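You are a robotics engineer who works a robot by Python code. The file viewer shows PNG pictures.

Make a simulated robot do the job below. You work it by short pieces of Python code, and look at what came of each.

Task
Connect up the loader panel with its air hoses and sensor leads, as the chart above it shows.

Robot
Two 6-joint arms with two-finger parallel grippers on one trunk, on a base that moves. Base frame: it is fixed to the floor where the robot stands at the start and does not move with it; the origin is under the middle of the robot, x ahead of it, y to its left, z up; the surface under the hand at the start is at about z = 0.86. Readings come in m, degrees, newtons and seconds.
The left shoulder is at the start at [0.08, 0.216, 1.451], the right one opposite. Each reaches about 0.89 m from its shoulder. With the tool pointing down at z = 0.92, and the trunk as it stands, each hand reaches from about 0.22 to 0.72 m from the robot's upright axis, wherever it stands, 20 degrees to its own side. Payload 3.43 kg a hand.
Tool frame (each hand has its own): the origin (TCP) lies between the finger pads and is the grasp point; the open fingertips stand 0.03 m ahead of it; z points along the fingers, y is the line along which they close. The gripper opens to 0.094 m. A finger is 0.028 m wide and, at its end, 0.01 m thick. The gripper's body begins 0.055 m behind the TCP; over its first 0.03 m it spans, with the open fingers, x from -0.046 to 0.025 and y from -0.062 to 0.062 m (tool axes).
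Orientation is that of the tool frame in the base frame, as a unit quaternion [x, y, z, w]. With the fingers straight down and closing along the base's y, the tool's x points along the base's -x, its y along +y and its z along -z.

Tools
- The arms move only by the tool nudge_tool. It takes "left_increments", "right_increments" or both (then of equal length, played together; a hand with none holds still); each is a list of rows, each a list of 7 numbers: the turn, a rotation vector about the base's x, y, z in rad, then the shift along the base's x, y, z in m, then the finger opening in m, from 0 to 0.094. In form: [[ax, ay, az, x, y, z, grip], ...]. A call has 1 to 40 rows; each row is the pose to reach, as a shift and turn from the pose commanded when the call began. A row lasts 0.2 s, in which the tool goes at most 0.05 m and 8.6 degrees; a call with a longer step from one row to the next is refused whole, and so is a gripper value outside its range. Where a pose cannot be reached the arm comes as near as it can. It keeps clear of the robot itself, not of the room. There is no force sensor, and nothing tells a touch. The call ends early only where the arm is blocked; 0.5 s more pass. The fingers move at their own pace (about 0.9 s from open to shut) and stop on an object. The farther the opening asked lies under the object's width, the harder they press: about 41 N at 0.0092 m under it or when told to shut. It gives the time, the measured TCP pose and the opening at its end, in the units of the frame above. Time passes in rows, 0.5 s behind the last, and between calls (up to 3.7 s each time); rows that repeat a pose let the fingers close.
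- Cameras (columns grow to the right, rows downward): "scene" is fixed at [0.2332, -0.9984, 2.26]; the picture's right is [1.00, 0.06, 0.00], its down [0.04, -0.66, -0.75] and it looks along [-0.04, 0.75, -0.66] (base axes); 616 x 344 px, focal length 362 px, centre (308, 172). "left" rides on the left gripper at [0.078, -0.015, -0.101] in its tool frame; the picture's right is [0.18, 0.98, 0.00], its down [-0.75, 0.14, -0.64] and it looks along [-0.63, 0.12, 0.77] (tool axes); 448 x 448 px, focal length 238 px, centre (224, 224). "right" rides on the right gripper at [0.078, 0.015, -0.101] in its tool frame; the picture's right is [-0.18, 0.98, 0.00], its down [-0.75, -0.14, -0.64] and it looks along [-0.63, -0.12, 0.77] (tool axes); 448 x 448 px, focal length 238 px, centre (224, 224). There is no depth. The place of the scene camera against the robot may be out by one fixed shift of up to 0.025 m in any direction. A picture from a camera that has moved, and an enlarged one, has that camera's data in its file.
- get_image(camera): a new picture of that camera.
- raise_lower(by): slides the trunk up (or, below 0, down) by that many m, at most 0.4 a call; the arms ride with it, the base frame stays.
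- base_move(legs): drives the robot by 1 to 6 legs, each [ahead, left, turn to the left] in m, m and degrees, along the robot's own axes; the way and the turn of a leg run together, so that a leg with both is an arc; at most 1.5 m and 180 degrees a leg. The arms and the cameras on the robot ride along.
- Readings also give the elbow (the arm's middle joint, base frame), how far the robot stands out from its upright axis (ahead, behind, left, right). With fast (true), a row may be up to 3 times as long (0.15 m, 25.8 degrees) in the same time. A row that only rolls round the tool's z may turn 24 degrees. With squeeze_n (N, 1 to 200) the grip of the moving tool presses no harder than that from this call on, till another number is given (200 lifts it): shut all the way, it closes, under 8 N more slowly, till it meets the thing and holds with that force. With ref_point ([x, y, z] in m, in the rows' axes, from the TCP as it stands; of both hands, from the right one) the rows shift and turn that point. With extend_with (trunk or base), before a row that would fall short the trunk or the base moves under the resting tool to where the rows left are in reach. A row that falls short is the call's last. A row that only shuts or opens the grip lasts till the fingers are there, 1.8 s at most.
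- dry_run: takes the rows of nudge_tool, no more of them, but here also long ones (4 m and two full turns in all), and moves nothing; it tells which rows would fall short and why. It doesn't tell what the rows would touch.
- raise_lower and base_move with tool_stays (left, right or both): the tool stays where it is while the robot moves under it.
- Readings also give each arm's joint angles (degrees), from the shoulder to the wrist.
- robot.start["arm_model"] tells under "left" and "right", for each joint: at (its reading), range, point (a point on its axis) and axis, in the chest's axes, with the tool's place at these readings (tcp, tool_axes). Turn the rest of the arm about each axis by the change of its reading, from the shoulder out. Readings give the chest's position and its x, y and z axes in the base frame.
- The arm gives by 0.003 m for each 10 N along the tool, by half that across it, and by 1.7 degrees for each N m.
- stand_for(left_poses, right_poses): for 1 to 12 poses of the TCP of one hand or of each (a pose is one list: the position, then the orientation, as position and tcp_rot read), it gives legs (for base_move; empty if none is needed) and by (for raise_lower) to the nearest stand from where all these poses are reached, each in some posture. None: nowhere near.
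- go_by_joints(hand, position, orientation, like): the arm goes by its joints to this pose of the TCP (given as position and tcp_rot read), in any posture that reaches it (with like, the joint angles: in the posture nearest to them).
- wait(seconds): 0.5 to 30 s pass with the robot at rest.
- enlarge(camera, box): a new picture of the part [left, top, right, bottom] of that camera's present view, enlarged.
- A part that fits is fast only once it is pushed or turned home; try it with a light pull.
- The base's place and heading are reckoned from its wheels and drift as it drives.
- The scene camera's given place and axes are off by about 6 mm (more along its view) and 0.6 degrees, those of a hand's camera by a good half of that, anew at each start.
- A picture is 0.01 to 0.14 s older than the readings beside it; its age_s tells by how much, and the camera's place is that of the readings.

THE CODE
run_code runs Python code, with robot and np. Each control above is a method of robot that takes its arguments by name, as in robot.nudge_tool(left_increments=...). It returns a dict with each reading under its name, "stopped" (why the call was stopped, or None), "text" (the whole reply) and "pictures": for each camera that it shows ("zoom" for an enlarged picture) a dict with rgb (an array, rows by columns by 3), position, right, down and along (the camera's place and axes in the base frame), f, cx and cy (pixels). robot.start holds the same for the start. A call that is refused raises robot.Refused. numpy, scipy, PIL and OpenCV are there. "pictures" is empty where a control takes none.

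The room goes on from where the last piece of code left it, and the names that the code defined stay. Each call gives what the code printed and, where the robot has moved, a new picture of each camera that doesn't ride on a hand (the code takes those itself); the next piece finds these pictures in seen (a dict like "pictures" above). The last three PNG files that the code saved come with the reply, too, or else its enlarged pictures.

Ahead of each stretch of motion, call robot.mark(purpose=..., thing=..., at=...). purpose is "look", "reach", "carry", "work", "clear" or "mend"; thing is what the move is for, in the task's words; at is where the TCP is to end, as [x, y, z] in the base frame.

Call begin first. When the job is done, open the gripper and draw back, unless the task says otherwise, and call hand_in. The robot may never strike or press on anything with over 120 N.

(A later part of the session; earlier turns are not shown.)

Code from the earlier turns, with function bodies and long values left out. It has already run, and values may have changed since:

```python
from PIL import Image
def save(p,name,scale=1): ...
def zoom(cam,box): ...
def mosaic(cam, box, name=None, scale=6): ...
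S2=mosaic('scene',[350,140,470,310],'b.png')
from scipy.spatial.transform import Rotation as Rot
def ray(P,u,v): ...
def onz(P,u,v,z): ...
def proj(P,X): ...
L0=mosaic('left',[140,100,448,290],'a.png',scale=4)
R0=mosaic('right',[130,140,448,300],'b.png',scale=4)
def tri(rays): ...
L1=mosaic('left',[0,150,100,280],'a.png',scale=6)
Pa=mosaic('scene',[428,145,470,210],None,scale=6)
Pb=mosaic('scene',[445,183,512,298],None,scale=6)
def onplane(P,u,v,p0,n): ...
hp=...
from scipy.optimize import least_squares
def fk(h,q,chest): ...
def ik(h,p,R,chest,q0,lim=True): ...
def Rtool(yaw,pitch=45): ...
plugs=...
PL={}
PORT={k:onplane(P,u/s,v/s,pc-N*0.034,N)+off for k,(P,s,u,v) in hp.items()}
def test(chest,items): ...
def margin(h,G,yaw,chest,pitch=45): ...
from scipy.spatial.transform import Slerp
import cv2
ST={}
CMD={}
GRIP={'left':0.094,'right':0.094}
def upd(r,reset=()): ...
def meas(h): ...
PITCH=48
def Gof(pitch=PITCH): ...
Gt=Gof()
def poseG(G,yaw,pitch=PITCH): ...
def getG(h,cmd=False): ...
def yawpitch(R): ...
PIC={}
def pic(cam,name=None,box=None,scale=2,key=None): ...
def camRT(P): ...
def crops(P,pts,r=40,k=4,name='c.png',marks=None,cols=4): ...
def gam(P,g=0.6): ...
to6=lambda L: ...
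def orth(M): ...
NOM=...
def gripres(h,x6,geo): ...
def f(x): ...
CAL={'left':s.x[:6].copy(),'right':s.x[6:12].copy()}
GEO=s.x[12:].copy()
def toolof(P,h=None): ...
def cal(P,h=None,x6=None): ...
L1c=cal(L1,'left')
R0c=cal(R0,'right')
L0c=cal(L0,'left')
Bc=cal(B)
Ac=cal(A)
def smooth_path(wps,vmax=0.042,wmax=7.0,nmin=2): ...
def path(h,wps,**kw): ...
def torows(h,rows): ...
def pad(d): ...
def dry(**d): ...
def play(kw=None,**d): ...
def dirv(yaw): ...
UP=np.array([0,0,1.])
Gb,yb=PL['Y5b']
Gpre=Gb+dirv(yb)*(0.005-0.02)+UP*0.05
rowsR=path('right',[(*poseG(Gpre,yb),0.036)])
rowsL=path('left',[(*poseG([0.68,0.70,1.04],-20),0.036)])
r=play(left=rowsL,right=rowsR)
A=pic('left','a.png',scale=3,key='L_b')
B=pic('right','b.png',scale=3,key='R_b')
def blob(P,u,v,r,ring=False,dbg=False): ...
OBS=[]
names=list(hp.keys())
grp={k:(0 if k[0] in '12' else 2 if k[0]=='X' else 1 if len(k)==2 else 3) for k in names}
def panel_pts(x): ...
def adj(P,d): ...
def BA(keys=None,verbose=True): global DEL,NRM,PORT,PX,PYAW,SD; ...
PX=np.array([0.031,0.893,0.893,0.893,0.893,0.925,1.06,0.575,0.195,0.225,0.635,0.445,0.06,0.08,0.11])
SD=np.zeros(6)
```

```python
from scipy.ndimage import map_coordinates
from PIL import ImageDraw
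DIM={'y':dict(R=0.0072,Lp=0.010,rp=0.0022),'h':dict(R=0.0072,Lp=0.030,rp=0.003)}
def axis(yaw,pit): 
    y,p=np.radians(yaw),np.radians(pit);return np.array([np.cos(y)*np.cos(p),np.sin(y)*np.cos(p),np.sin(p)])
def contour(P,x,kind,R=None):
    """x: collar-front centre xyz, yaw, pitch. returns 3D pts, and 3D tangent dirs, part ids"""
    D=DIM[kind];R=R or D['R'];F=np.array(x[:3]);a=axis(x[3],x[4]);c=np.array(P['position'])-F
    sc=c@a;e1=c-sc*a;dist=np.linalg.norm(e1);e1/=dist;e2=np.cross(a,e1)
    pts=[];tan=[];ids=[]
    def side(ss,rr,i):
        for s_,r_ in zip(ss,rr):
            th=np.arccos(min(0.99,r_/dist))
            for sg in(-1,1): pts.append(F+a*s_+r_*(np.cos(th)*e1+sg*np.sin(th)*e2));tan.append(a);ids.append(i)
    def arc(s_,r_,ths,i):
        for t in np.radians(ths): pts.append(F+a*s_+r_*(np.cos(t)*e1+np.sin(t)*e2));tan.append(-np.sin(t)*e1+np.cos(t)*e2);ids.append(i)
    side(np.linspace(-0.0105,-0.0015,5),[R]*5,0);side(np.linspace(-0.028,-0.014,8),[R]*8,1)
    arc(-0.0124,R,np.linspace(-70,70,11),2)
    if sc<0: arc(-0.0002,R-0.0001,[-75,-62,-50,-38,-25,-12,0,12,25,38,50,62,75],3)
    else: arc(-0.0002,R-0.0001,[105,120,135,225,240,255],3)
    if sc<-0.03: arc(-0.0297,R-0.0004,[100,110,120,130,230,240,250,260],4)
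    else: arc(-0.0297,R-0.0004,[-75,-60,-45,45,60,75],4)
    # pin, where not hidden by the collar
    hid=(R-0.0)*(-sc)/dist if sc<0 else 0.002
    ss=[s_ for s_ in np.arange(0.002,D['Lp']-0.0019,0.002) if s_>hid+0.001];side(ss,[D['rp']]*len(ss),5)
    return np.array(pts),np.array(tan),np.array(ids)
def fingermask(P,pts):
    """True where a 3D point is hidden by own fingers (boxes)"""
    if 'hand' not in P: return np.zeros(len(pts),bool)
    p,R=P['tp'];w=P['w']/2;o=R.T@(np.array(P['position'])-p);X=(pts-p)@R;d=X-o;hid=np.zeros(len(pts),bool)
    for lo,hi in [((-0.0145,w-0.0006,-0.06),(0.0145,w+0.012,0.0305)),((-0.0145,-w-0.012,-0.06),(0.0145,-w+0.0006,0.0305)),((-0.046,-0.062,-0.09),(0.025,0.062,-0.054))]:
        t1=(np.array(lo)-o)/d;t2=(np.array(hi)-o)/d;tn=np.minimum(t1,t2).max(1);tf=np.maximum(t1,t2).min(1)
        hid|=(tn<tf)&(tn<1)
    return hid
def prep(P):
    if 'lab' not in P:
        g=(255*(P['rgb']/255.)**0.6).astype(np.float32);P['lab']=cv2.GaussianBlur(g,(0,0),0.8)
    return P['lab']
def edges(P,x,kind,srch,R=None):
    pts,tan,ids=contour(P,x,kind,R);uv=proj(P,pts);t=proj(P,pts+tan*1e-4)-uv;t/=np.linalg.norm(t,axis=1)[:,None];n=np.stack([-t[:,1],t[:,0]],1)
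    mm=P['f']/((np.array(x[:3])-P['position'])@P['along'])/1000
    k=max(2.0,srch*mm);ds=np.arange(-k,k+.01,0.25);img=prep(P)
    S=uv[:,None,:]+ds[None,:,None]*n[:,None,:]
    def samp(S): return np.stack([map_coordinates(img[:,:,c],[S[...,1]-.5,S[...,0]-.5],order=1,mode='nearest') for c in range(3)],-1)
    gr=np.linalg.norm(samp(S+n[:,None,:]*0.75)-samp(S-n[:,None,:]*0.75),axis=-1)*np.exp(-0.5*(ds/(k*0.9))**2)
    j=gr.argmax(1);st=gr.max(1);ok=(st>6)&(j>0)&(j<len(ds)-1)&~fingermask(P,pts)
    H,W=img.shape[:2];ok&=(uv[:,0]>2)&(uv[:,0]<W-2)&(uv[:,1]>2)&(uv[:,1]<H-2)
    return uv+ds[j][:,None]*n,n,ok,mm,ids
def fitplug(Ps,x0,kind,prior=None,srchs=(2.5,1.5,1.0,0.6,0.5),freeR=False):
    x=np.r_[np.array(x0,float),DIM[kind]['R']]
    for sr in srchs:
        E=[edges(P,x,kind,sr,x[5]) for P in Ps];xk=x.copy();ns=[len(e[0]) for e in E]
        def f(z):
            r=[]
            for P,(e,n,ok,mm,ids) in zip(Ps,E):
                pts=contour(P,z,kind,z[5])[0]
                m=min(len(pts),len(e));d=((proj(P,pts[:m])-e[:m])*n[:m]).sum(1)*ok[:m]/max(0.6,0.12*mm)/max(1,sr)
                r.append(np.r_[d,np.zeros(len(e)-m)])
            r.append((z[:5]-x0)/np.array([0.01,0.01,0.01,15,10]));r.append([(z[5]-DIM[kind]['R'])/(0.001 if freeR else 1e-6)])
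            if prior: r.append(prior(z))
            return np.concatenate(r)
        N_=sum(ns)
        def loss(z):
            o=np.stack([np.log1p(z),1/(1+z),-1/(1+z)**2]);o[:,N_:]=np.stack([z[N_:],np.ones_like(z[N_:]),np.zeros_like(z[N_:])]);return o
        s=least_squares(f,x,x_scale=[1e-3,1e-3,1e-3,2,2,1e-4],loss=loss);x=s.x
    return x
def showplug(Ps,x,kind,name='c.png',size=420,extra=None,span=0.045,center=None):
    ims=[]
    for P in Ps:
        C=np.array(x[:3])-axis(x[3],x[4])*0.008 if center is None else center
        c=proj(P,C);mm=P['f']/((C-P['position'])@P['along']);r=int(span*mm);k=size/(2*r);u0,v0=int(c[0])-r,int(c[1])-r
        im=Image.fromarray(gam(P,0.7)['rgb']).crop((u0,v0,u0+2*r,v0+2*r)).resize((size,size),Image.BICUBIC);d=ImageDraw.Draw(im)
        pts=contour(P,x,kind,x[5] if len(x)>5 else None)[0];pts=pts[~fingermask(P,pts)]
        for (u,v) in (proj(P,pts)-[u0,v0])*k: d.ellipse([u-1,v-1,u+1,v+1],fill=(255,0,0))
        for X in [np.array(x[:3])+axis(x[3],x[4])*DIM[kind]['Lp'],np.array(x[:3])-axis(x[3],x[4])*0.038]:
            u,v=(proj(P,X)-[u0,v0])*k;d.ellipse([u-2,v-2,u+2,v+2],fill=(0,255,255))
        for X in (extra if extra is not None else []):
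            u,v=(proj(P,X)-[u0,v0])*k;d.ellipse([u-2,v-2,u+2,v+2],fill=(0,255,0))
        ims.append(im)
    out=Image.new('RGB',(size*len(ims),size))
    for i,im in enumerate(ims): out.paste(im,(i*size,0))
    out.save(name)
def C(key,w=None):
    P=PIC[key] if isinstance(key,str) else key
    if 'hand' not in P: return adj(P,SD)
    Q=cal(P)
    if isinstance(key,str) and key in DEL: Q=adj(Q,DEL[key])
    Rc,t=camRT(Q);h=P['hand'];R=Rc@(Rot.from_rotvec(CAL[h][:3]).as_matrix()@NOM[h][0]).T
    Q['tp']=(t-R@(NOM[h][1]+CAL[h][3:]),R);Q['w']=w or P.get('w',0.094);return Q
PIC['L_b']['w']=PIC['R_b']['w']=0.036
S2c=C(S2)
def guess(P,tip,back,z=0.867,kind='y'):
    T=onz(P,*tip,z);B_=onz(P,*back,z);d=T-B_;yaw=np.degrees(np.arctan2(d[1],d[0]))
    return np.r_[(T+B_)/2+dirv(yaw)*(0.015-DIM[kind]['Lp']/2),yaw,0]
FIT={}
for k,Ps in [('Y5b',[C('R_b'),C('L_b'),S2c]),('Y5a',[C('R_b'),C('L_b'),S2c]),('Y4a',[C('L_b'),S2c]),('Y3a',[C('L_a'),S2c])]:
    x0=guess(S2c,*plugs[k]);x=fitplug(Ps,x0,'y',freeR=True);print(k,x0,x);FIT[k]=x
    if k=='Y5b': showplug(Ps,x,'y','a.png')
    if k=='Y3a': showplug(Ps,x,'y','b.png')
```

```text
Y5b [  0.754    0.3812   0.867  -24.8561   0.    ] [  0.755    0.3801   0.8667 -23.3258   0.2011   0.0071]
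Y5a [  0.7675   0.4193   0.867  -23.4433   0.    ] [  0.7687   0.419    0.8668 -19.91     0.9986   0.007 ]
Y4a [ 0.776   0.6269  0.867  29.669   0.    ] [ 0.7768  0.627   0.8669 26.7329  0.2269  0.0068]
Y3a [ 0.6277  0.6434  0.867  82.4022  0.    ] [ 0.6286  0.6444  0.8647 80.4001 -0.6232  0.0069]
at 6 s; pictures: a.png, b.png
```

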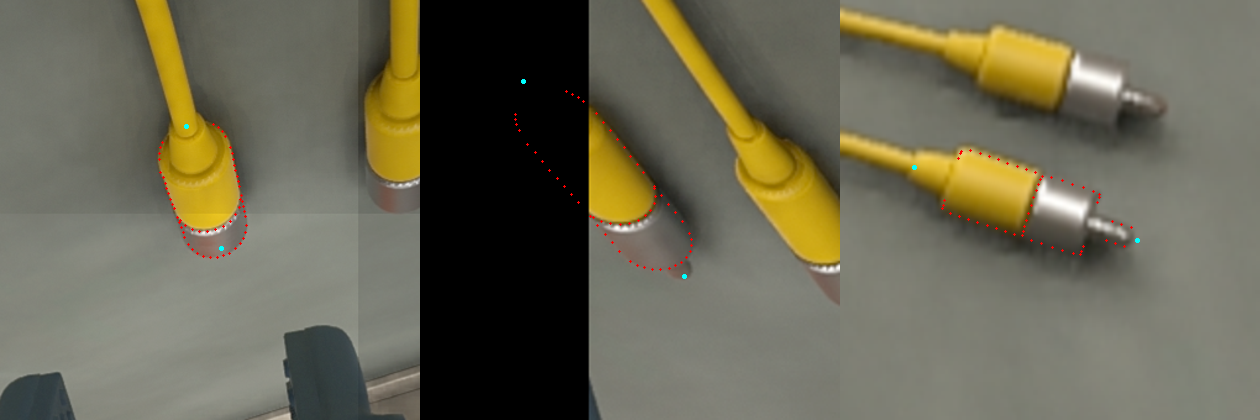

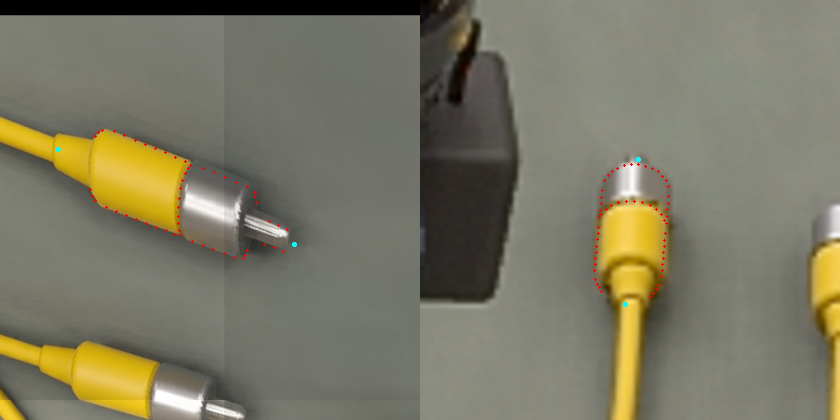

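```python
DIM['y']['R']=DIM['h']['R']=0.007
BACK=0.0245;ZG=0.8663
def grasp(h,x,Q,w=None,zg=None,thing='plug',pitch=None):
    """x: fitted plug; Q: calibrated picture taken at the present pose"""
    p,R=Q['tp'];errG=(p+R@Gt)-getG(h,True)
    G=np.array(x[:3])-axis(x[3],x[4])*BACK;G[2]=ZG if zg is None else zg
    errG=errG*0.7
    tp=poseG(G-errG,x[3],PITCH if pitch is None else pitch)
    mid=poseG(G-errG+UP*0.016-dirv(x[3])*0.002,x[3],PITCH if pitch is None else pitch)
    rows=path(h,[(*mid,w),(*tp,w)],vmax=0.025)
    rows.append((*tp,0.0))
    robot.mark(purpose='reach',thing=thing,at=list(map(float,tp[0])))
    print('errG',errG*1000)
    return play(**{h:rows})
def hpic(h,key=None,name=None,box=None,scale=3):
    P=pic(h,name,box=box,scale=scale,key=key);P['w']=ST[h+'_width'];P['cmd']=CMD[h];return P
def spic(X,r=22,name=None):
    base=robot.get_image(camera='scene')['pictures']['scene'];u,v=proj(adj(base,SD),X)
    return C(mosaic('scene',[int(u-r*1.6),int(v-r),int(u+r*1.6),int(v+r)],name,scale=6))
x=fitplug([C('R_b'),C('L_b'),S2c],FIT['Y5b'][:5],'y')
r=grasp('right',x,C('R_b'),thing='sensor lead plug')
B=hpic('right','R_c','a.png');Sx=spic(x[:3]);A=hpic('left','L_c')
x2=fitplug([C('R_c'),Sx,C('L_c')],x[:5],'y');print(x,x2);showplug([C('R_c'),Sx,C('L_c')],x2,'y','b.png')
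def inhand(x,Q):
    p,R=Q['tp'];F=R.T@(np.array(x[:3])-p);a=R.T@axis(x[3],x[4]);R0_=Rtool(0)
    print('in hand (fwd,left,up) of G mm',R0_@(F-Gt)*1000,'axis',R0_@a);return F,a
inhand(x2,C('R_c'));print(toolof(B)[0]-meas('right')[0])
```

```text
errG [0.23   1.2546 1.0573]
right t 8.2 G [0.7323 0.3893 0.8667] meas-cmd [0.0252 0.796  1.4185] (np.float64(-23.27), np.float64(47.86), np.float64(-0.06)) w 0.0123 q [-46.1, 23.5, 0.0, 67.9, -40.0, -77.4, 73.5]
[  0.7551   0.3802   0.8667 -23.0655   0.3128   0.007 ] [  0.7534   0.3787   0.8676 -25.528   -2.9498   0.007 ]
in hand (fwd,left,up) of G mm [23.9535  0.3372  1.3558] axis [ 0.9992 -0.0393 -0.0054]
[-0.0012 -0.0015  0.0007]
at 8 s; pictures: scene, a.png, b.png
```

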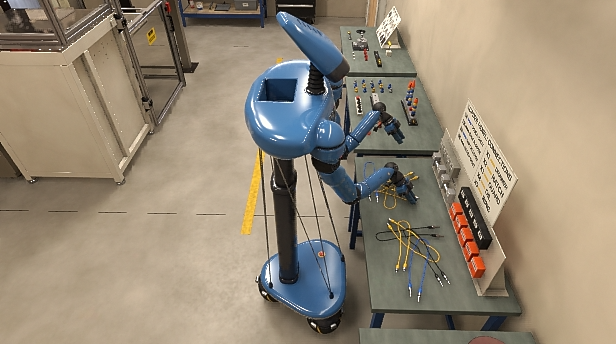

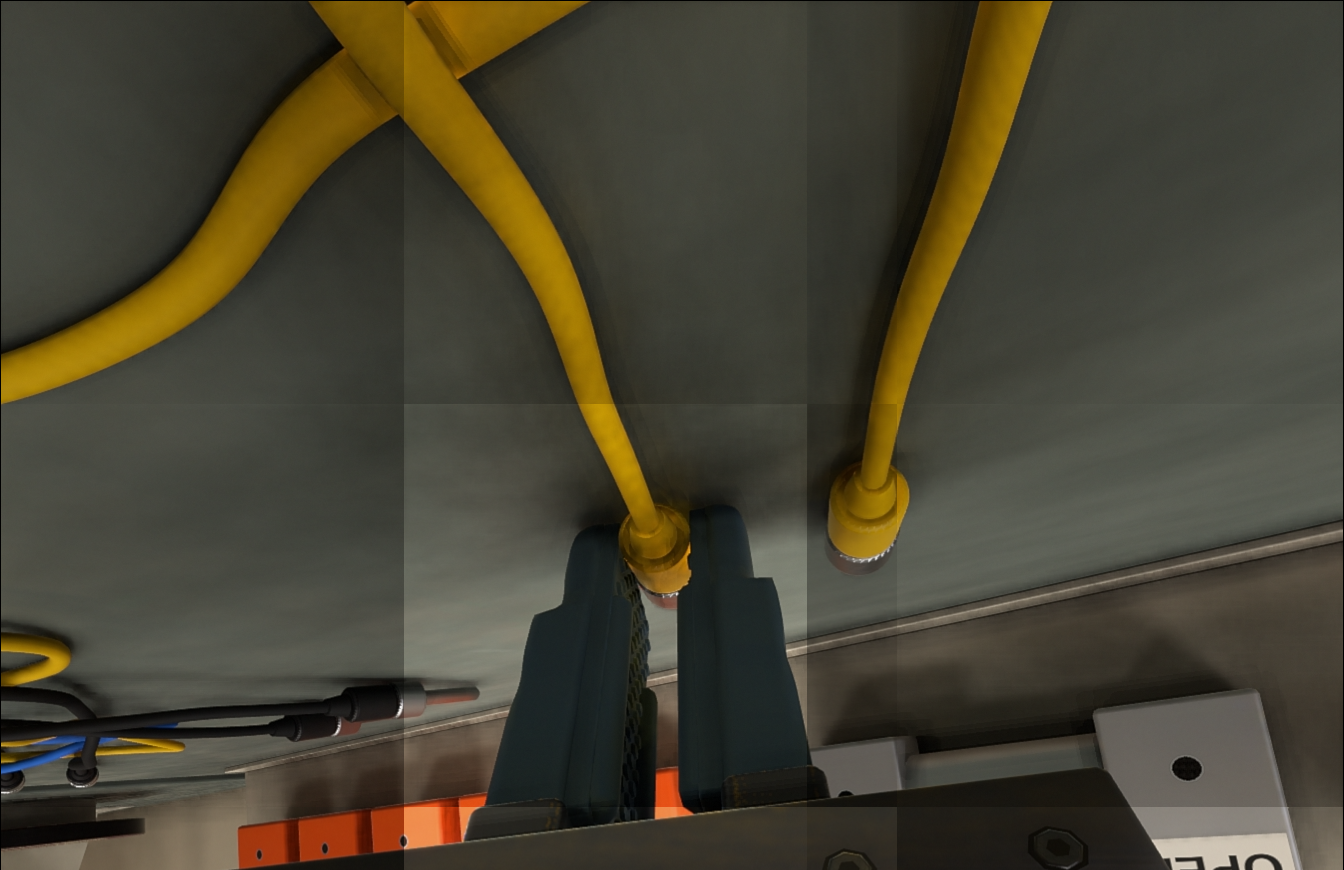

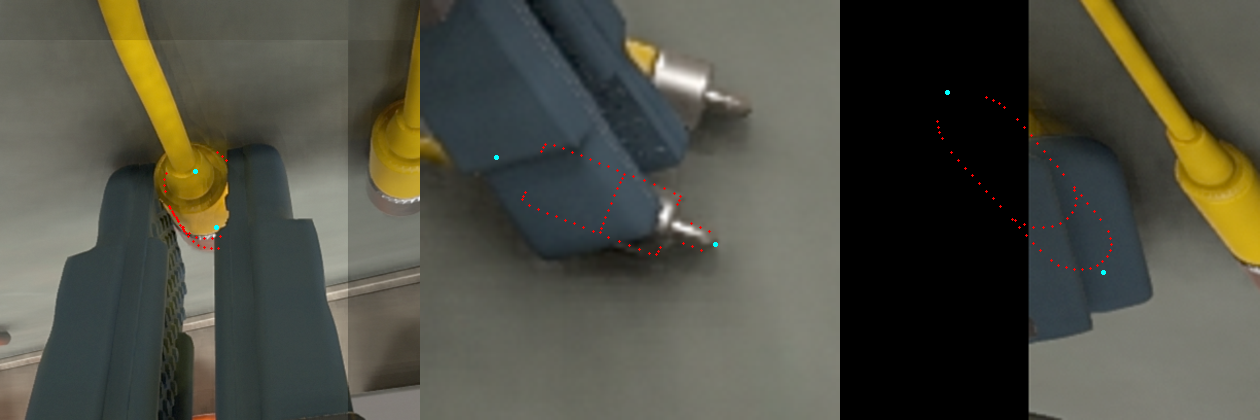

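```python
def handframe(P):
    """picture expressed in the plug frame of its hand: origin G, x fwd, y left, z up"""
    h=P['hand'];R=Rtool(0);p=-R@Gt;x6=CAL[h]
    Rc=R@Rot.from_rotvec(x6[:3]).as_matrix()@NOM[h][0];t=p+R@(NOM[h][1]+x6[3:])
    Q=dict(P);Q.update(position=t,right=Rc[:,0],down=Rc[:,1],along=Rc[:,2]);Q['tp']=(p,R);return Q
_contour=contour
def contour(P,x,kind,R=None):
    pts,tan,ids=_contour(P,x,kind,R)
    R=R or DIM[kind]['R'];F=np.array(x[:3]);a=axis(x[3],x[4]);c=np.array(P['position'])-F;sc=c@a;e1=c-sc*a;dist=np.linalg.norm(e1);e1/=dist;e2=np.cross(a,e1)
    if sc<-0.03 and dist/(-sc)<0.55:
        t=np.radians([140,150,160,170,190,200,210,220]);r_=R-0.0004
        p2=F-a*0.0297+r_*(np.cos(t)[:,None]*e1+np.sin(t)[:,None]*e2);t2=-np.sin(t)[:,None]*e1+np.cos(t)[:,None]*e2
        n0=(ids<5).sum();pts=np.r_[pts[:n0],p2,pts[n0:]];tan=np.r_[tan[:n0],t2,tan[n0:]];ids=np.r_[ids[:n0],[4]*8,ids[n0:]]
    return pts,tan,ids
def holdfit(h,kind,fwd=BACK,name='b.png',x0=None,sf=0.0007,P=None):
    P=P or hpic(h,box=[187,150,261,224],scale=6);Q=handframe(P)
    x0=np.array([fwd,0,0.0005,0,0]) if x0 is None else np.array(x0)
    pr=lambda z:np.array([(z[0]-fwd)/sf,(z[1]-np.radians(z[3])*0.024)/0.0003,z[3]/0.8])
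    x=fitplug([Q],x0,kind,prior=pr,srchs=(1.5,1.0,0.6,0.5,0.4))
    if name: showplug([Q],x,kind,name,size=600,span=0.02,center=np.array([0.005,0,0]))
    print('in hand',(x[:3]*1000).round(2),x[3:5].round(2));return x,P
xh,Ph=holdfit('right','y')
```

```text
in hand [24.44  0.04  0.72] [-0.22  0.78]
at 8 s; pictures: b.png
```

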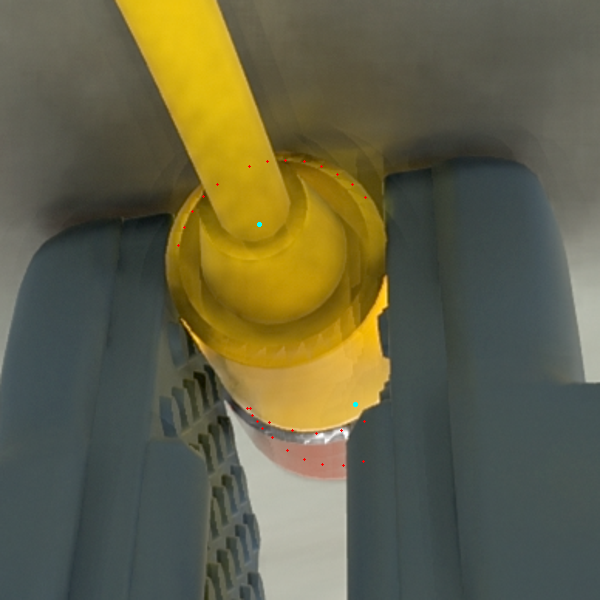

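```python
def rectify(P,x,s0=-0.042,s1=0.034,hw=0.011,k=16000):
    F=np.array(x[:3]);a=axis(x[3],x[4]);c=np.array(P['position'])-F;e1=c-(c@a)*a;e1/=np.linalg.norm(e1);e2=np.cross(a,e1)
    ss=np.arange(s0,s1,1/k);rr=np.arange(-hw,hw,1/k)
    X=F+ss[None,:,None]*a+rr[:,None,None]*e2;uv=proj(P,X).astype(np.float32)-0.5
    im=Image.fromarray(cv2.remap(gam(P,0.7)['rgb'],uv[...,0],uv[...,1],cv2.INTER_CUBIC));d=ImageDraw.Draw(im)
    for m in range(int(s0*1000),int(s1*1000)):
        u=(m/1000-s0)*k;d.line([u,0,u,14 if m%5==0 else 6],fill=(255,0,0))
        if m%10==0: d.text((u+2,14),str(m),fill=(255,0,0))
    for m in(-7,0,7):
        v=(m/1000+hw)*k
        for u in range(0,im.width,16): d.line([u,v,u+2,v],fill=(0,255,255))
    return im
pr_t=lambda z:np.array([(z[2]-0.8667)/0.0002,z[4]/0.5])
xa=fitplug([C('L_a')],FIT['Y3a'][:5],'y',prior=pr_t)
L0['hand']='left';L0c=C(L0);xb=fitplug([L0c],guess(L0c,(253,129),(500,149),kind='h'),'h',prior=pr_t)
print(xa,xb)
i1=rectify(C('L_a'),xa);i2=rectify(L0c,xb);o=Image.new('RGB',(i1.width,i1.height*2));o.paste(i1,(0,0));o.paste(i2,(0,i1.height));o.save('a.png')
```

```text
[ 0.628   0.6453  0.8666 81.3556  0.3707  0.007 ] [  0.5029   0.4095   0.8667 -83.9179  -0.6562   0.007 ]
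at 8 s; pictures: a.png
```

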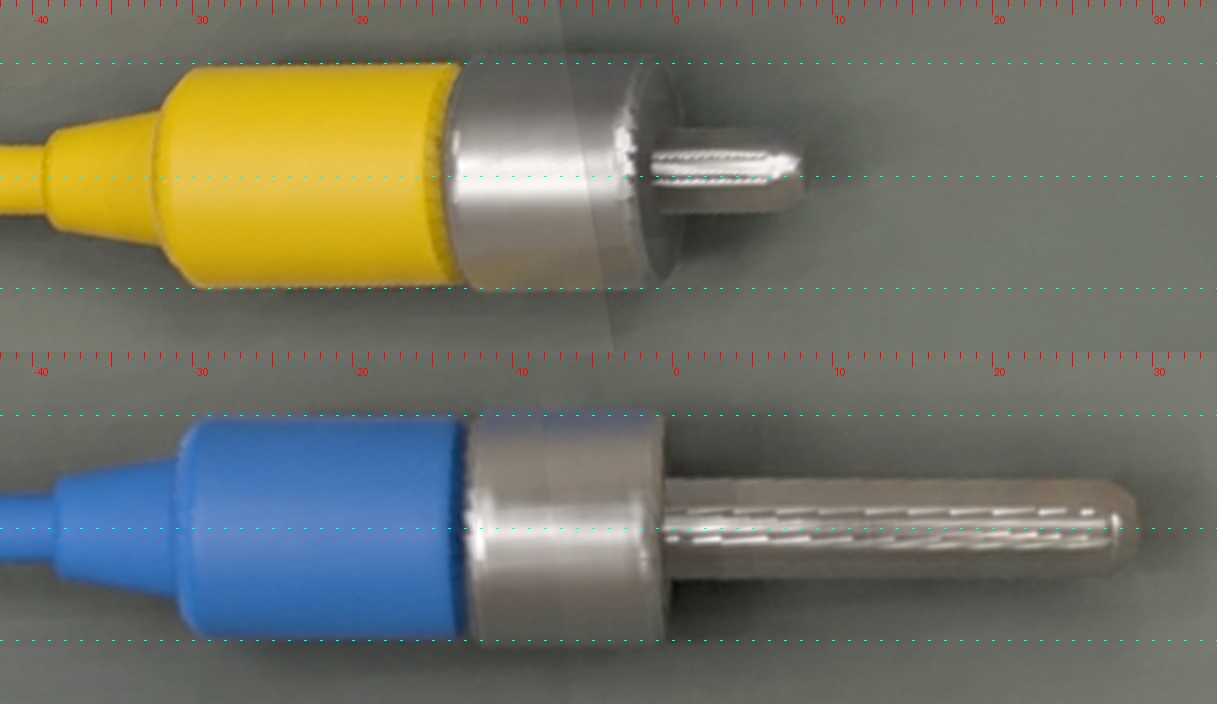

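```python
DIM={'y':dict(R=0.00695,Lp=0.009,rp=0.0025),'h':dict(R=0.00695,Lp=0.030,rp=0.003)}
def contour(P,x,kind,R=None):
    D=DIM[kind];R=R or D['R'];Rc=R+0.00042;F=np.array(x[:3]);a=axis(x[3],x[4]);c=np.array(P['position'])-F
    sc=c@a;e1=c-sc*a;dist=np.linalg.norm(e1);e1/=dist;e2=np.cross(a,e1)
    pts=[];tan=[];ids=[]
    def side(ss,rr,i):
        for s_,r_ in zip(ss,rr):
            th=np.arccos(min(0.99,r_/dist))
            for sg in(-1,1): pts.append(F+a*s_+r_*(np.cos(th)*e1+sg*np.sin(th)*e2));tan.append(a);ids.append(i)
    def arc(s_,r_,ths,i):
        for t in np.radians(ths): pts.append(F+a*s_+r_*(np.cos(t)*e1+np.sin(t)*e2));tan.append(-np.sin(t)*e1+np.cos(t)*e2);ids.append(i)
    side(np.linspace(-0.0105,-0.0015,5),[Rc]*5,0);side(np.linspace(-0.028,-0.014,8),[R]*8,1)
    if sc<-0.012: arc(-0.0129,R,np.linspace(-70,70,15),2)
    else: arc(-0.0119,Rc-0.0002,np.linspace(-70,70,15),2)
    if sc<0: arc(-0.0005,Rc-0.00005,np.linspace(-75,75,16),3)
    else: arc(-0.0005,Rc-0.00005,np.r_[np.linspace(100,140,8),np.linspace(220,260,8)],3)
    if sc<-0.03:
        arc(-0.0291,R-0.00005,[100,110,120,130,230,240,250,260],4)
        arc(-0.0291,R-0.00005,[140,150,160,170,190,200,210,220] if dist/(-sc)<0.55 else [105,115,125,135,225,235,245,255],4)
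    else: arc(-0.0293,R-0.0002,np.r_[np.linspace(-80,-40,8),np.linspace(40,80,8)],4)
    hid=(Rc)*(-sc)/dist if sc<0 else 0.001
    ss=[s_ for s_ in np.arange(0.002,D['Lp']-0.0019,0.002) if s_>hid+0.001];side(ss,[D['rp']]*len(ss),5)
    return np.array(pts),np.array(tan),np.array(ids)
xh,Ph=holdfit('right','y',P=Ph)
for key,k,d in [('L_b','HO',14.19),('R_b','CO',20.34),('R_b','HATCH',12.5)]:
    Q=C(key);c=proj(Q,PORT[k]);t=np.linspace(0,6.28,50);e=proj(Q,PORT[k]+0.001*(np.cos(t)[:,None]*UP+np.sin(t)[:,None]*np.cross(UP,NRM)))
    print(k,4*np.sqrt(np.linalg.eigvalsh(np.cov(e.T))/2))
```

```text
in hand [24.21 -0.54  1.41] [-0.72  3.31]
HO [3.6795 4.1165]
CO [5.8528 6.9859]
HATCH [3.108  3.9555]
at 8 s; pictures: b.png
```

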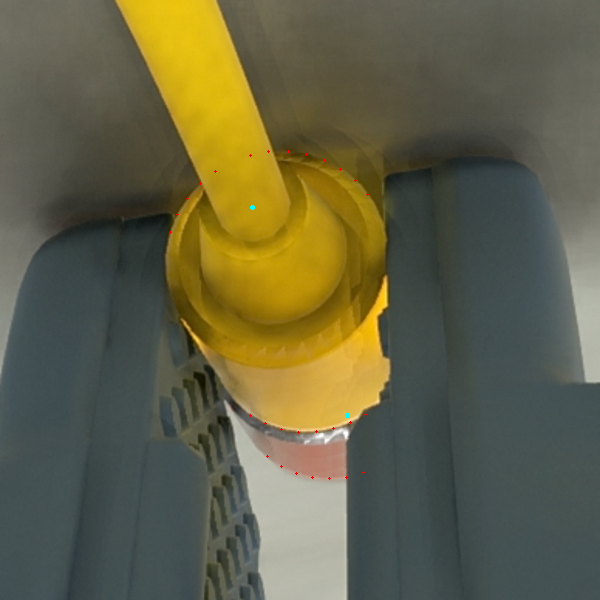

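```python
HOLD={'right':xh}
def insert_pose(h,port,gap,xh=None,tilt=True):
    """tool pose that puts the collar front 'gap' before the port, plug axis on the port's axis"""
    xh=HOLD[h] if xh is None else xh
    R=Rtool(PYAW-xh[3]*0.5,PITCH+(xh[4] if tilt else 0));Ft=Gt+Rtool(0).T@xh[:3]
    return PORT[port]-NRM*gap-R@Ft,R
xh0=np.array([0.0243,0,0.001,0,1.5])
G0=getG('right',True)
pre=insert_pose('right','RING',0.021,xh0)
rows=path('right',[poseG(G0+[0.003,-0.005,0.04],-23),poseG([0.77,0.27,0.96],-15),poseG([0.815,0.05,0.945],0),pre])
dry(right=rows)
robot.mark(purpose='carry',thing='sensor lead plug to RING',at=list(map(float,pre[0])))
r=play(right=rows)
B=hpic('right','R_d','a.png');Sx=spic(PORT['RING'],r=14);save(Sx,'c.png',3)
xh,Ph=holdfit('right','y')
```

```text
13 every row is in reach
right t 11.3 G [0.8568 0.0158 0.9291] meas-cmd [ 0.2177  0.2946 -1.1897] (np.float64(1.7), np.float64(49.76), np.float64(-0.01)) w 0.0123 q [9.5, 19.2, 0.0, 86.4, 7.7, -66.1, -11.7]
in hand [24.2  -0.64  1.33] [-0.12  1.9 ]
at 17 s; pictures: scene, a.png, c.png, b.png
```

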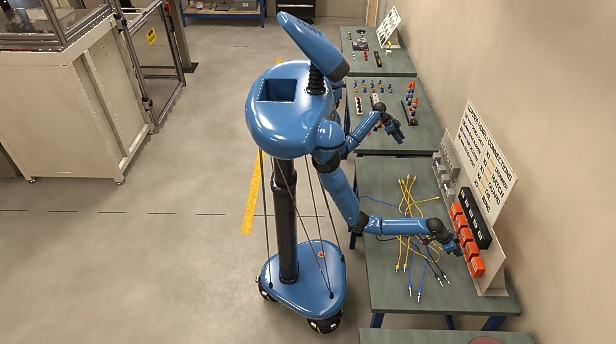

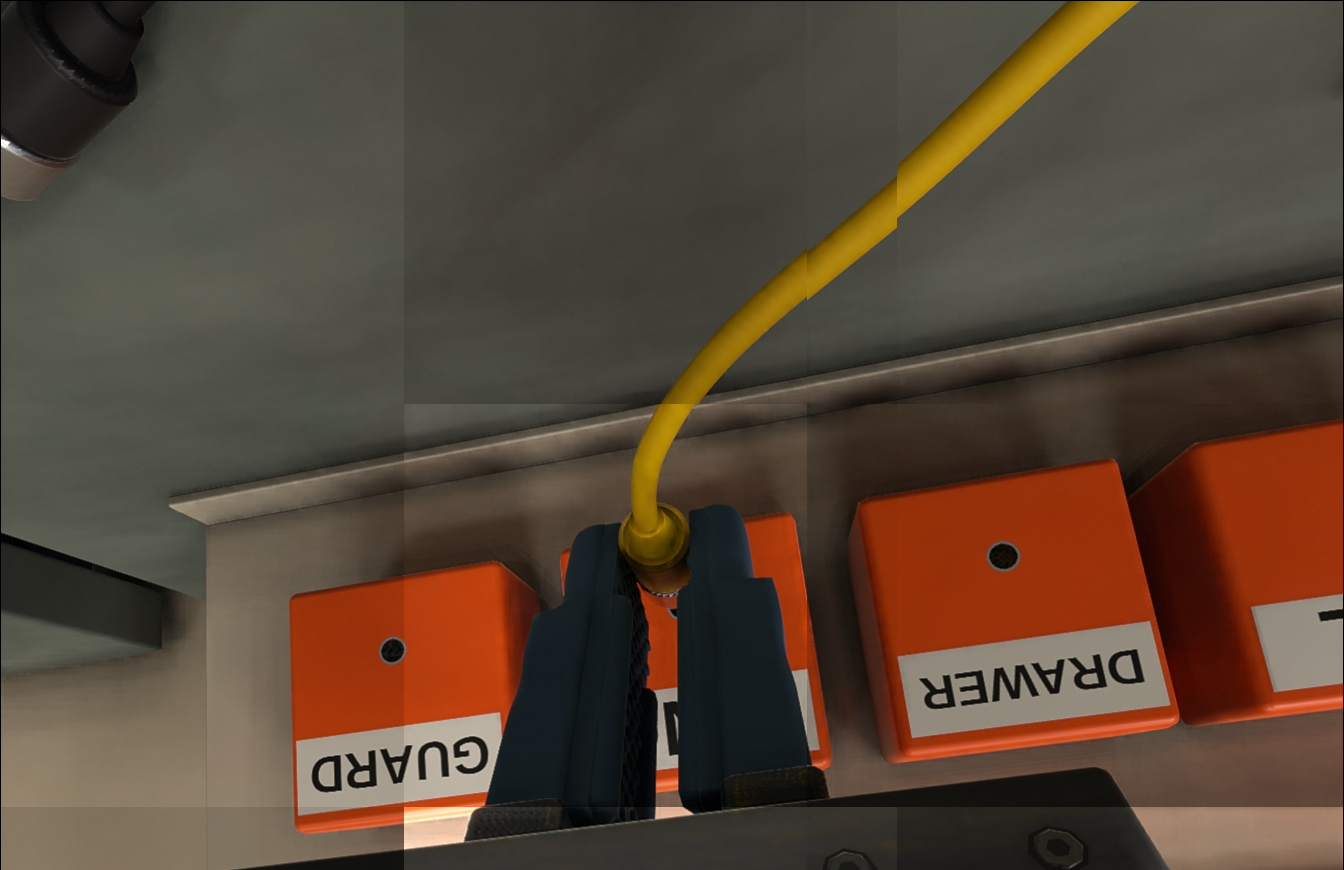

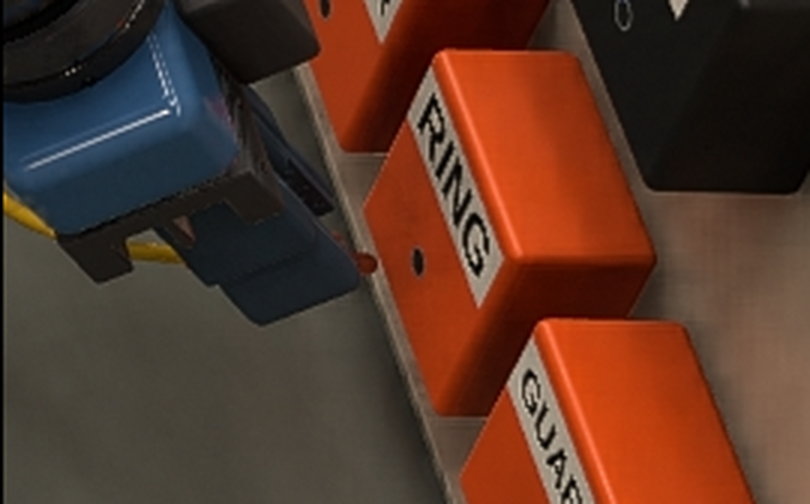

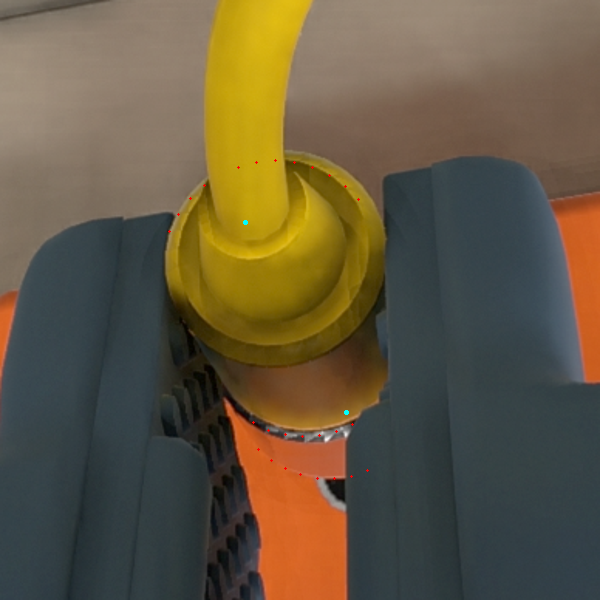

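```python
def edges(P,x,kind,srch,R=None):
    pts,tan,ids=contour(P,x,kind,R);uv=proj(P,pts);t=proj(P,pts+tan*1e-4)-uv;t/=np.linalg.norm(t,axis=1)[:,None];n=np.stack([-t[:,1],t[:,0]],1)
    mm=P['f']/((np.array(x[:3])-P['position'])@P['along'])/1000
    k=max(2.0,srch*mm);ds=np.arange(-k,k+.01,0.25);img=prep(P)
    S=uv[:,None,:]+ds[None,:,None]*n[:,None,:]
    def samp(S): return np.stack([map_coordinates(img[:,:,c],[S[...,1]-.5,S[...,0]-.5],order=1,mode='nearest') for c in range(3)],-1)
    a_,b_=samp(S+n[:,None,:]*0.9),samp(S-n[:,None,:]*0.9)
    gr=np.linalg.norm(a_-b_,axis=-1)
    if COL in('y','b'):
        ch=lambda c:(c[...,0]+c[...,1]-2*c[...,2])/(c.sum(-1)+10)*250
        sel=np.isin(ids,[1,2,4]);gr[sel]=np.abs(ch(a_)-ch(b_))[sel]
    gr=gr*np.exp(-0.5*(ds/(k*0.9))**2)
    j=gr.argmax(1);st=gr.max(1);ok=(st>6)&(j>0)&(j<len(ds)-1)&~fingermask(P,pts)
    H,W=img.shape[:2];ok&=(uv[:,0]>2)&(uv[:,0]<W-2)&(uv[:,1]>2)&(uv[:,1]<H-2)
    return uv+ds[j][:,None]*n,n,ok,mm,ids
def fingermask(P,pts):
    if 'hand' not in P: return np.zeros(len(pts),bool)
    p,R=P['tp'];w=P['w']/2;o=R.T@(np.array(P['position'])-p);X=(pts-p)@R;d=X-o;hid=np.zeros(len(pts),bool)
    for lo,hi in [((-0.0137,w+0.0003,-0.06),(0.0137,w+0.012,0.0297)),((-0.0137,-w-0.012,-0.06),(0.0137,-w-0.0003,0.0297)),((0.012,w-0.0008,-0.06),(0.0155,w+0.012,0.012)),((0.012,-w-0.012,-0.06),(0.0155,-w+0.0008,0.012)),((-0.046,-0.062,-0.09),(0.025,0.062,-0.054))]:
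        t1=(np.array(lo)-o)/d;t2=(np.array(hi)-o)/d;tn=np.minimum(t1,t2).max(1);tf=np.maximum(t1,t2).min(1)
        hid|=(tn<tf)&(tn<1)
    return hid
COL='y';Ph.pop('lab',None)
xh,Ph=holdfit('right','y',P=Ph,x0=[0.0243,0,0.001,0,2])
def findholes(key,ks,add=True,show=None):
    Q=C(key);out=[]
    for k in ks:
        c=proj(Q,PORT[k]);mm=Q['f']/((PORT[k]-Q['position'])@Q['along'])/1000
        b=blob(Q,*c,3.2*mm,ring=(k[0]=='X'))
        if b is None: print(k,'none');continue
        b=blob(Q,*b[0],3.2*mm,ring=(k[0]=='X'))
        print(k,b[0].round(1),'off mm',((b[0]-c)/mm).round(2),'size mm',(np.array(b[1])/mm).round(1));out.append(b[0])
        if add:
            OBS[:]=[o for o in OBS if o[:2]!=(key,k)];OBS.append((key,k,*b[0]))
    if show: crops(gam(Q),out,r=30,k=4,name=show)
findholes('R_c',['CO','GUARD','RING']);findholes('R_d',['GUARD','DRAWER'])
s=BA()
def plugnow(key,xh):
    Q=C(key);p,R=Q['tp'];M=R@Rtool(0).T
    return p+R@Gt+M@xh[:3],M@axis(xh[3],xh[4])
def offs(key,port,xh,kind):
    F,a=plugnow(key,xh);Uv=np.cross(UP,NRM);B_=np.stack([NRM,Uv,UP]);T=F+a*DIM[kind]['Lp']
    print('collar',(B_@(F-PORT[port])*1000).round(2),'tip',(B_@(T-PORT[port])*1000).round(2),'axis deg',np.degrees((B_@a)[1:]).round(2));return F,a,T
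F,a,T=offs('R_d','RING',xh,'y')
print(proj(Sx,T)*3,proj(Sx,PORT['RING'])*3, proj(Sx,PORT['RING']-NRM*0.012)*3)
```

```text
in hand [24.27 -0.34  1.42] [0.04 3.21]
CO [1186.9  768.7] off mm [-1.87  0.74] size mm [7.1 9. ]
GUARD [259.3 854.7] off mm [-1.77  0.9 ] size mm [3.4 6.4]
RING [324.9 848.6] off mm [-1.76  0.87] size mm [3.7 6.6]
GUARD [392.6 650.8] off mm [-2.02  1.63] size mm [6.1 6.8]
DRAWER [1003.4  556.4] off mm [-1.58  1.37] size mm [6.4 7.2]
panel [0.032  0.902  0.9021 0.9019 0.9021 0.9299 1.0646 0.5791 0.1988 0.2264 0.6386 0.4486 0.06   0.08   0.11  ] 
sd [0.0019 0.0011 0.001  0.0011 0.0009 0.0009 0.001  0.0015 0.0017 0.0016 0.0017 0.0017 0.0002 0.0002 0.0003] 
scene [-0.0012 -0.0038 -0.0004  0.0097 -0.0021  0.0183] 
cal {'left': array([-0.0031, -0.004 , -0.0037, -0.0027,  0.0011,  0.0018]), 'right': array([-0.0009,  0.0015, -0.0017,  0.0013,  0.0007,  0.0006])}
{'L_b': [-0.8, -0.9, -0.7, -0.1, -0.5, 0.8], 'R_b': [0.3, 0.1, -0.7, -0.1, -0.3, -0.0], 'R_c': [0.2, 0.1, 0.7, 0.1, 0.6, -0.1], 'R_d': [0.6, 0.4, -0.0, 0.2, 0.1, -0.6]}
res 0.5037637351711055 0.14844498910746398
collar [-19.89   0.82  -1.33] tip [-10.89   0.78  -1.54] axis deg [-0.25 -1.36]
[375.1975 266.9048] [421.971  266.8157] [373.4332 265.7034]
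at 17 s; pictures: b.png
```

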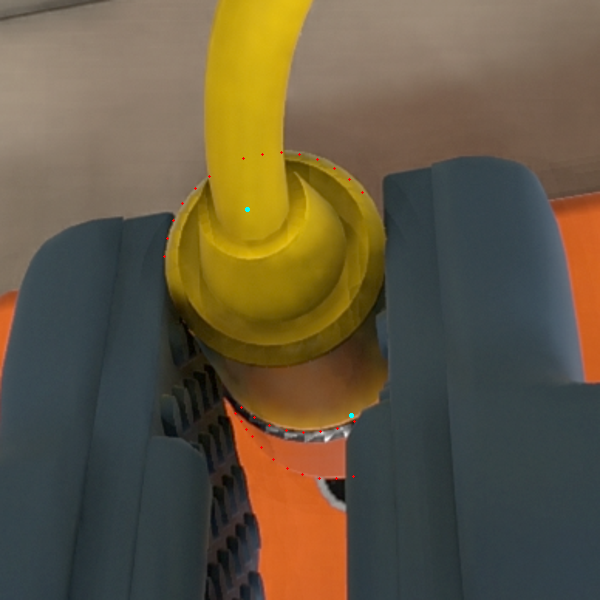

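```python
_Rt=Rtool
def Rtool(yaw,pitch=48): return _Rt(yaw,pitch)
xh,Ph=holdfit('right','y',P=Ph,name=None);HOLD['right']=xh
offs('R_d','RING',xh,'y')
ERR={}
def seterr(h,key):
    p,R=C(key)['tp'];pc_,Rc=PIC[key]['cmd'];ERR[h]=((p+R@Gt)-(pc_+Rc@Gt),R@Rc.T);print('err',ERR[h][0]*1000,np.degrees(Rot.from_matrix(ERR[h][1]).as_rotvec()))
def ipose(h,port,gap,dy=0,dz=0):
    p,R=insert_pose(h,port,gap);G=p+R@Gt-ERR[h][0]+np.cross(UP,NRM)*dy+UP*dz;Rc=ERR[h][1].T@R
    return G-Rc@Gt,Rc
seterr('right','R_d')
rows=[(*ipose('right','RING',g),0.0) for g in [0.016,0.012,0.009,0.006,0.003,0.0]]
robot.mark(purpose='carry',thing='sensor lead plug into RING',at=list(map(float,rows[-1][0])))
r=play(right=rows)
def locate(h,key,ks,name=None,quiet=False):
    """picture + pose against the panel from the given holes"""
    P=hpic(h,key,name);pnp(key,ks,quiet);return P
def pnp(key,ks,quiet=False):
    DEL.pop(key,None)
    for it in range(2):
        Q=C(key);ob=[]
        for k in ks:
            c=proj(Q,PORT[k]);mm=Q['f']/((PORT[k]-Q['position'])@Q['along'])/1000
            try:
                b=blob(Q,*c,3.2*mm,ring=(k[0]=='X'));b=blob(Q,*b[0],3.2*mm,ring=(k[0]=='X'))
            except Exception as e: b=None
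            if b is None: continue
            t=np.linspace(0,6.28,50);e=proj(Q,PORT[k]+0.001*(np.cos(t)[:,None]*UP+np.sin(t)[:,None]*np.cross(UP,NRM)))
            sz=2*np.sort(b[1])/(4*np.sqrt(np.linalg.eigvalsh(np.cov(e.T))/2))
            good=abs(sz[0]-sz[1])<0.9 and 5.3<sz.mean()<8.2
            if it==1 and not quiet: print(' ',k,b[0].round(1),'size',sz.round(1),'ok' if good else 'REJECT')
            if good: ob.append((key,k,*b[0]))
        Q0=cal(PIC[key])
        f=lambda d:np.concatenate([(proj(adj(Q0,d),PORT[o[1]])-o[2:4])/0.4 for o in ob]+[d[:3]/0.0012,d[3:]/0.0008])
        s=least_squares(f,np.zeros(6),x_scale=1e-3);DEL[key]=s.x
    OBS[:]=[o for o in OBS if o[0]!=key]+ob
    if not quiet: print(' del',(s.x*1000).round(1),'res',np.abs(s.fun[:2*len(ob)]).max().round(2) if ob else None)
locate('right','R_e',['GUARD','DRAWER'],'a.png')
x2,_=holdfit('right','y');offs('R_e','RING',x2,'y');seterr_=ERR['right'];seterr('right','R_e');ERR['right']=seterr_
Sx=spic(PORT['RING'],r=14);save(Sx,'c.png',3)
```

```text
in hand [24.8  -0.71 -0.34] [-0.92 -1.57]
collar [-19.41   0.45  -1.83] tip [-10.42   0.26  -2.32] axis deg [-1.21 -3.13]
err [ 1.3164 -0.5197 -1.1944] [-0.0779  0.0604 -0.2975]
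right t 18.1 G [0.8726 0.0139 0.9288] meas-cmd [-3.3995 -1.3702 -1.9202] (np.float64(2.47), np.float64(47.08), np.float64(0.01)) w 0.0123 q [9.7, 20.2, 0.0, 83.7, 9.2, -62.0, -13.3]
  GUARD [362.3 631.3] size [6.7 6.6] ok
  DRAWER [1021.3  528.8] size [6.6 6.8] ok
 del [ 0.8  0.  -0.7  0.3 -1.  -0.1] res 0.39
in hand [24.2  -0.5  -0.11] [-0.73 -2.06]
collar [-5.91  0.09  0.22] tip [3.09 0.06 0.07] axis deg [-0.19 -0.93]
err [-3.9791 -0.8428 -1.005 ] [-0.1294  0.4966 -0.2192]
at 22 s; pictures: scene, a.png, b.png, c.png
```

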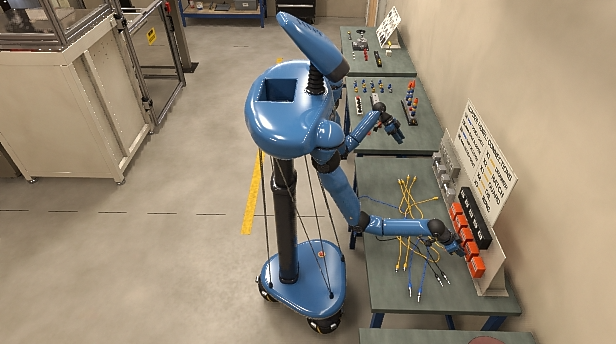

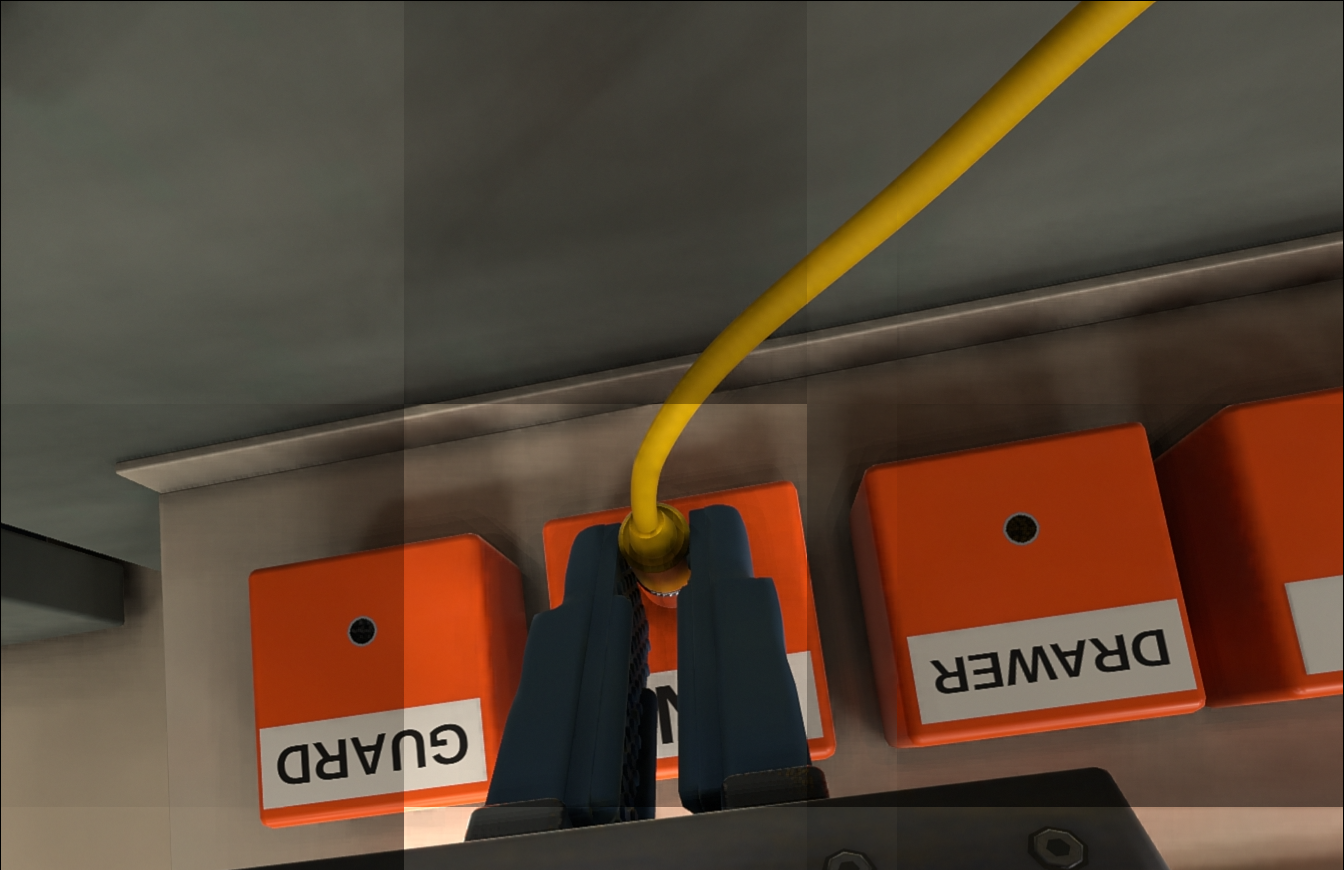

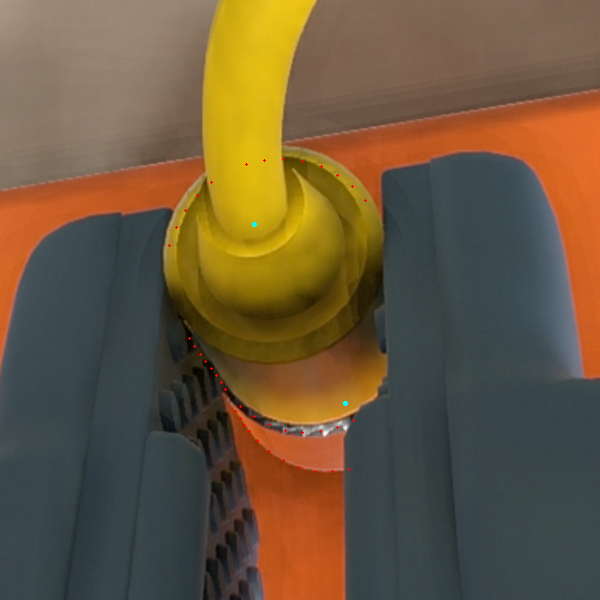

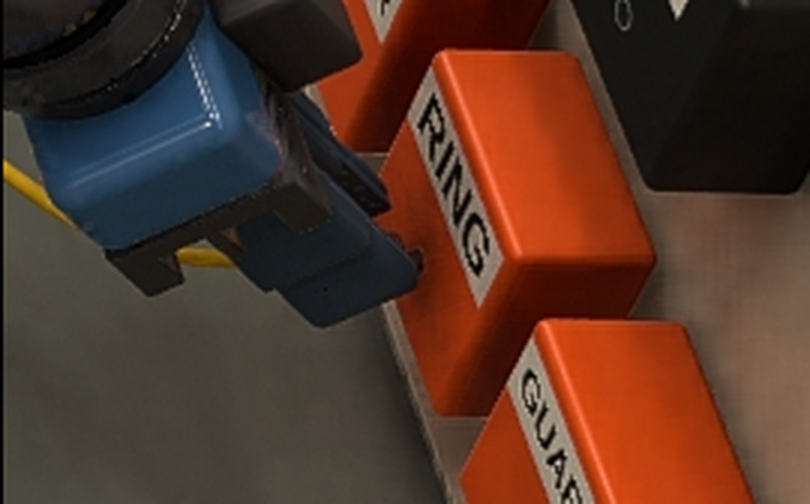

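```python
HOLD['right']=np.array([0.0243,-0.0003,0.00015,0,0.2]);offs('R_e','RING',HOLD['right'],'y')
rows=[(*ipose('right','RING',g),0.0) for g in [0.0,-0.0015,-0.003,-0.004]]
robot.mark(purpose='work',thing='press sensor lead plug home in RING',at=list(map(float,rows[-1][0])))
r=play(right=rows)
locate('right','R_f',['GUARD','DRAWER'])
x2,_=holdfit('right','y',x0=HOLD['right']);offs('R_f','RING',HOLD['right'],'y');e_=ERR['right'];seterr('right','R_f');ERR['right']=e_
Sx=spic(PORT['RING'],r=14);save(Sx,'c.png',3)
```

```text
collar [-5.82  0.29  0.48] tip [3.18 0.37 0.69] axis deg [0.54 1.33]
right t 23.1 G [0.877  0.0154 0.9292] meas-cmd [-3.5027  0.1217 -1.799 ] (np.float64(1.7), np.float64(48.89), np.float64(-0.03)) w 0.0123 q [9.3, 21.9, 0.0, 82.0, 8.1, -63.6, -11.9]
  GUARD [352.5 627.6] size [6.7 6.7] ok
  DRAWER [1030.8  519.2] size [6.6 6.8] ok
 del [ 0.4  0.2 -0.4 -0.5 -0.6 -0.5] res 0.24
in hand [24.03 -0.5  -0.02] [-0.5   0.18]
collar [-0.62  0.34  0.71] tip [8.38 0.32 0.65] axis deg [-0.11 -0.35]
err [-3.3129 -0.2783 -0.3417] [-0.1061  0.4049 -0.412 ]
at 23 s; pictures: scene, b.png, c.png
```

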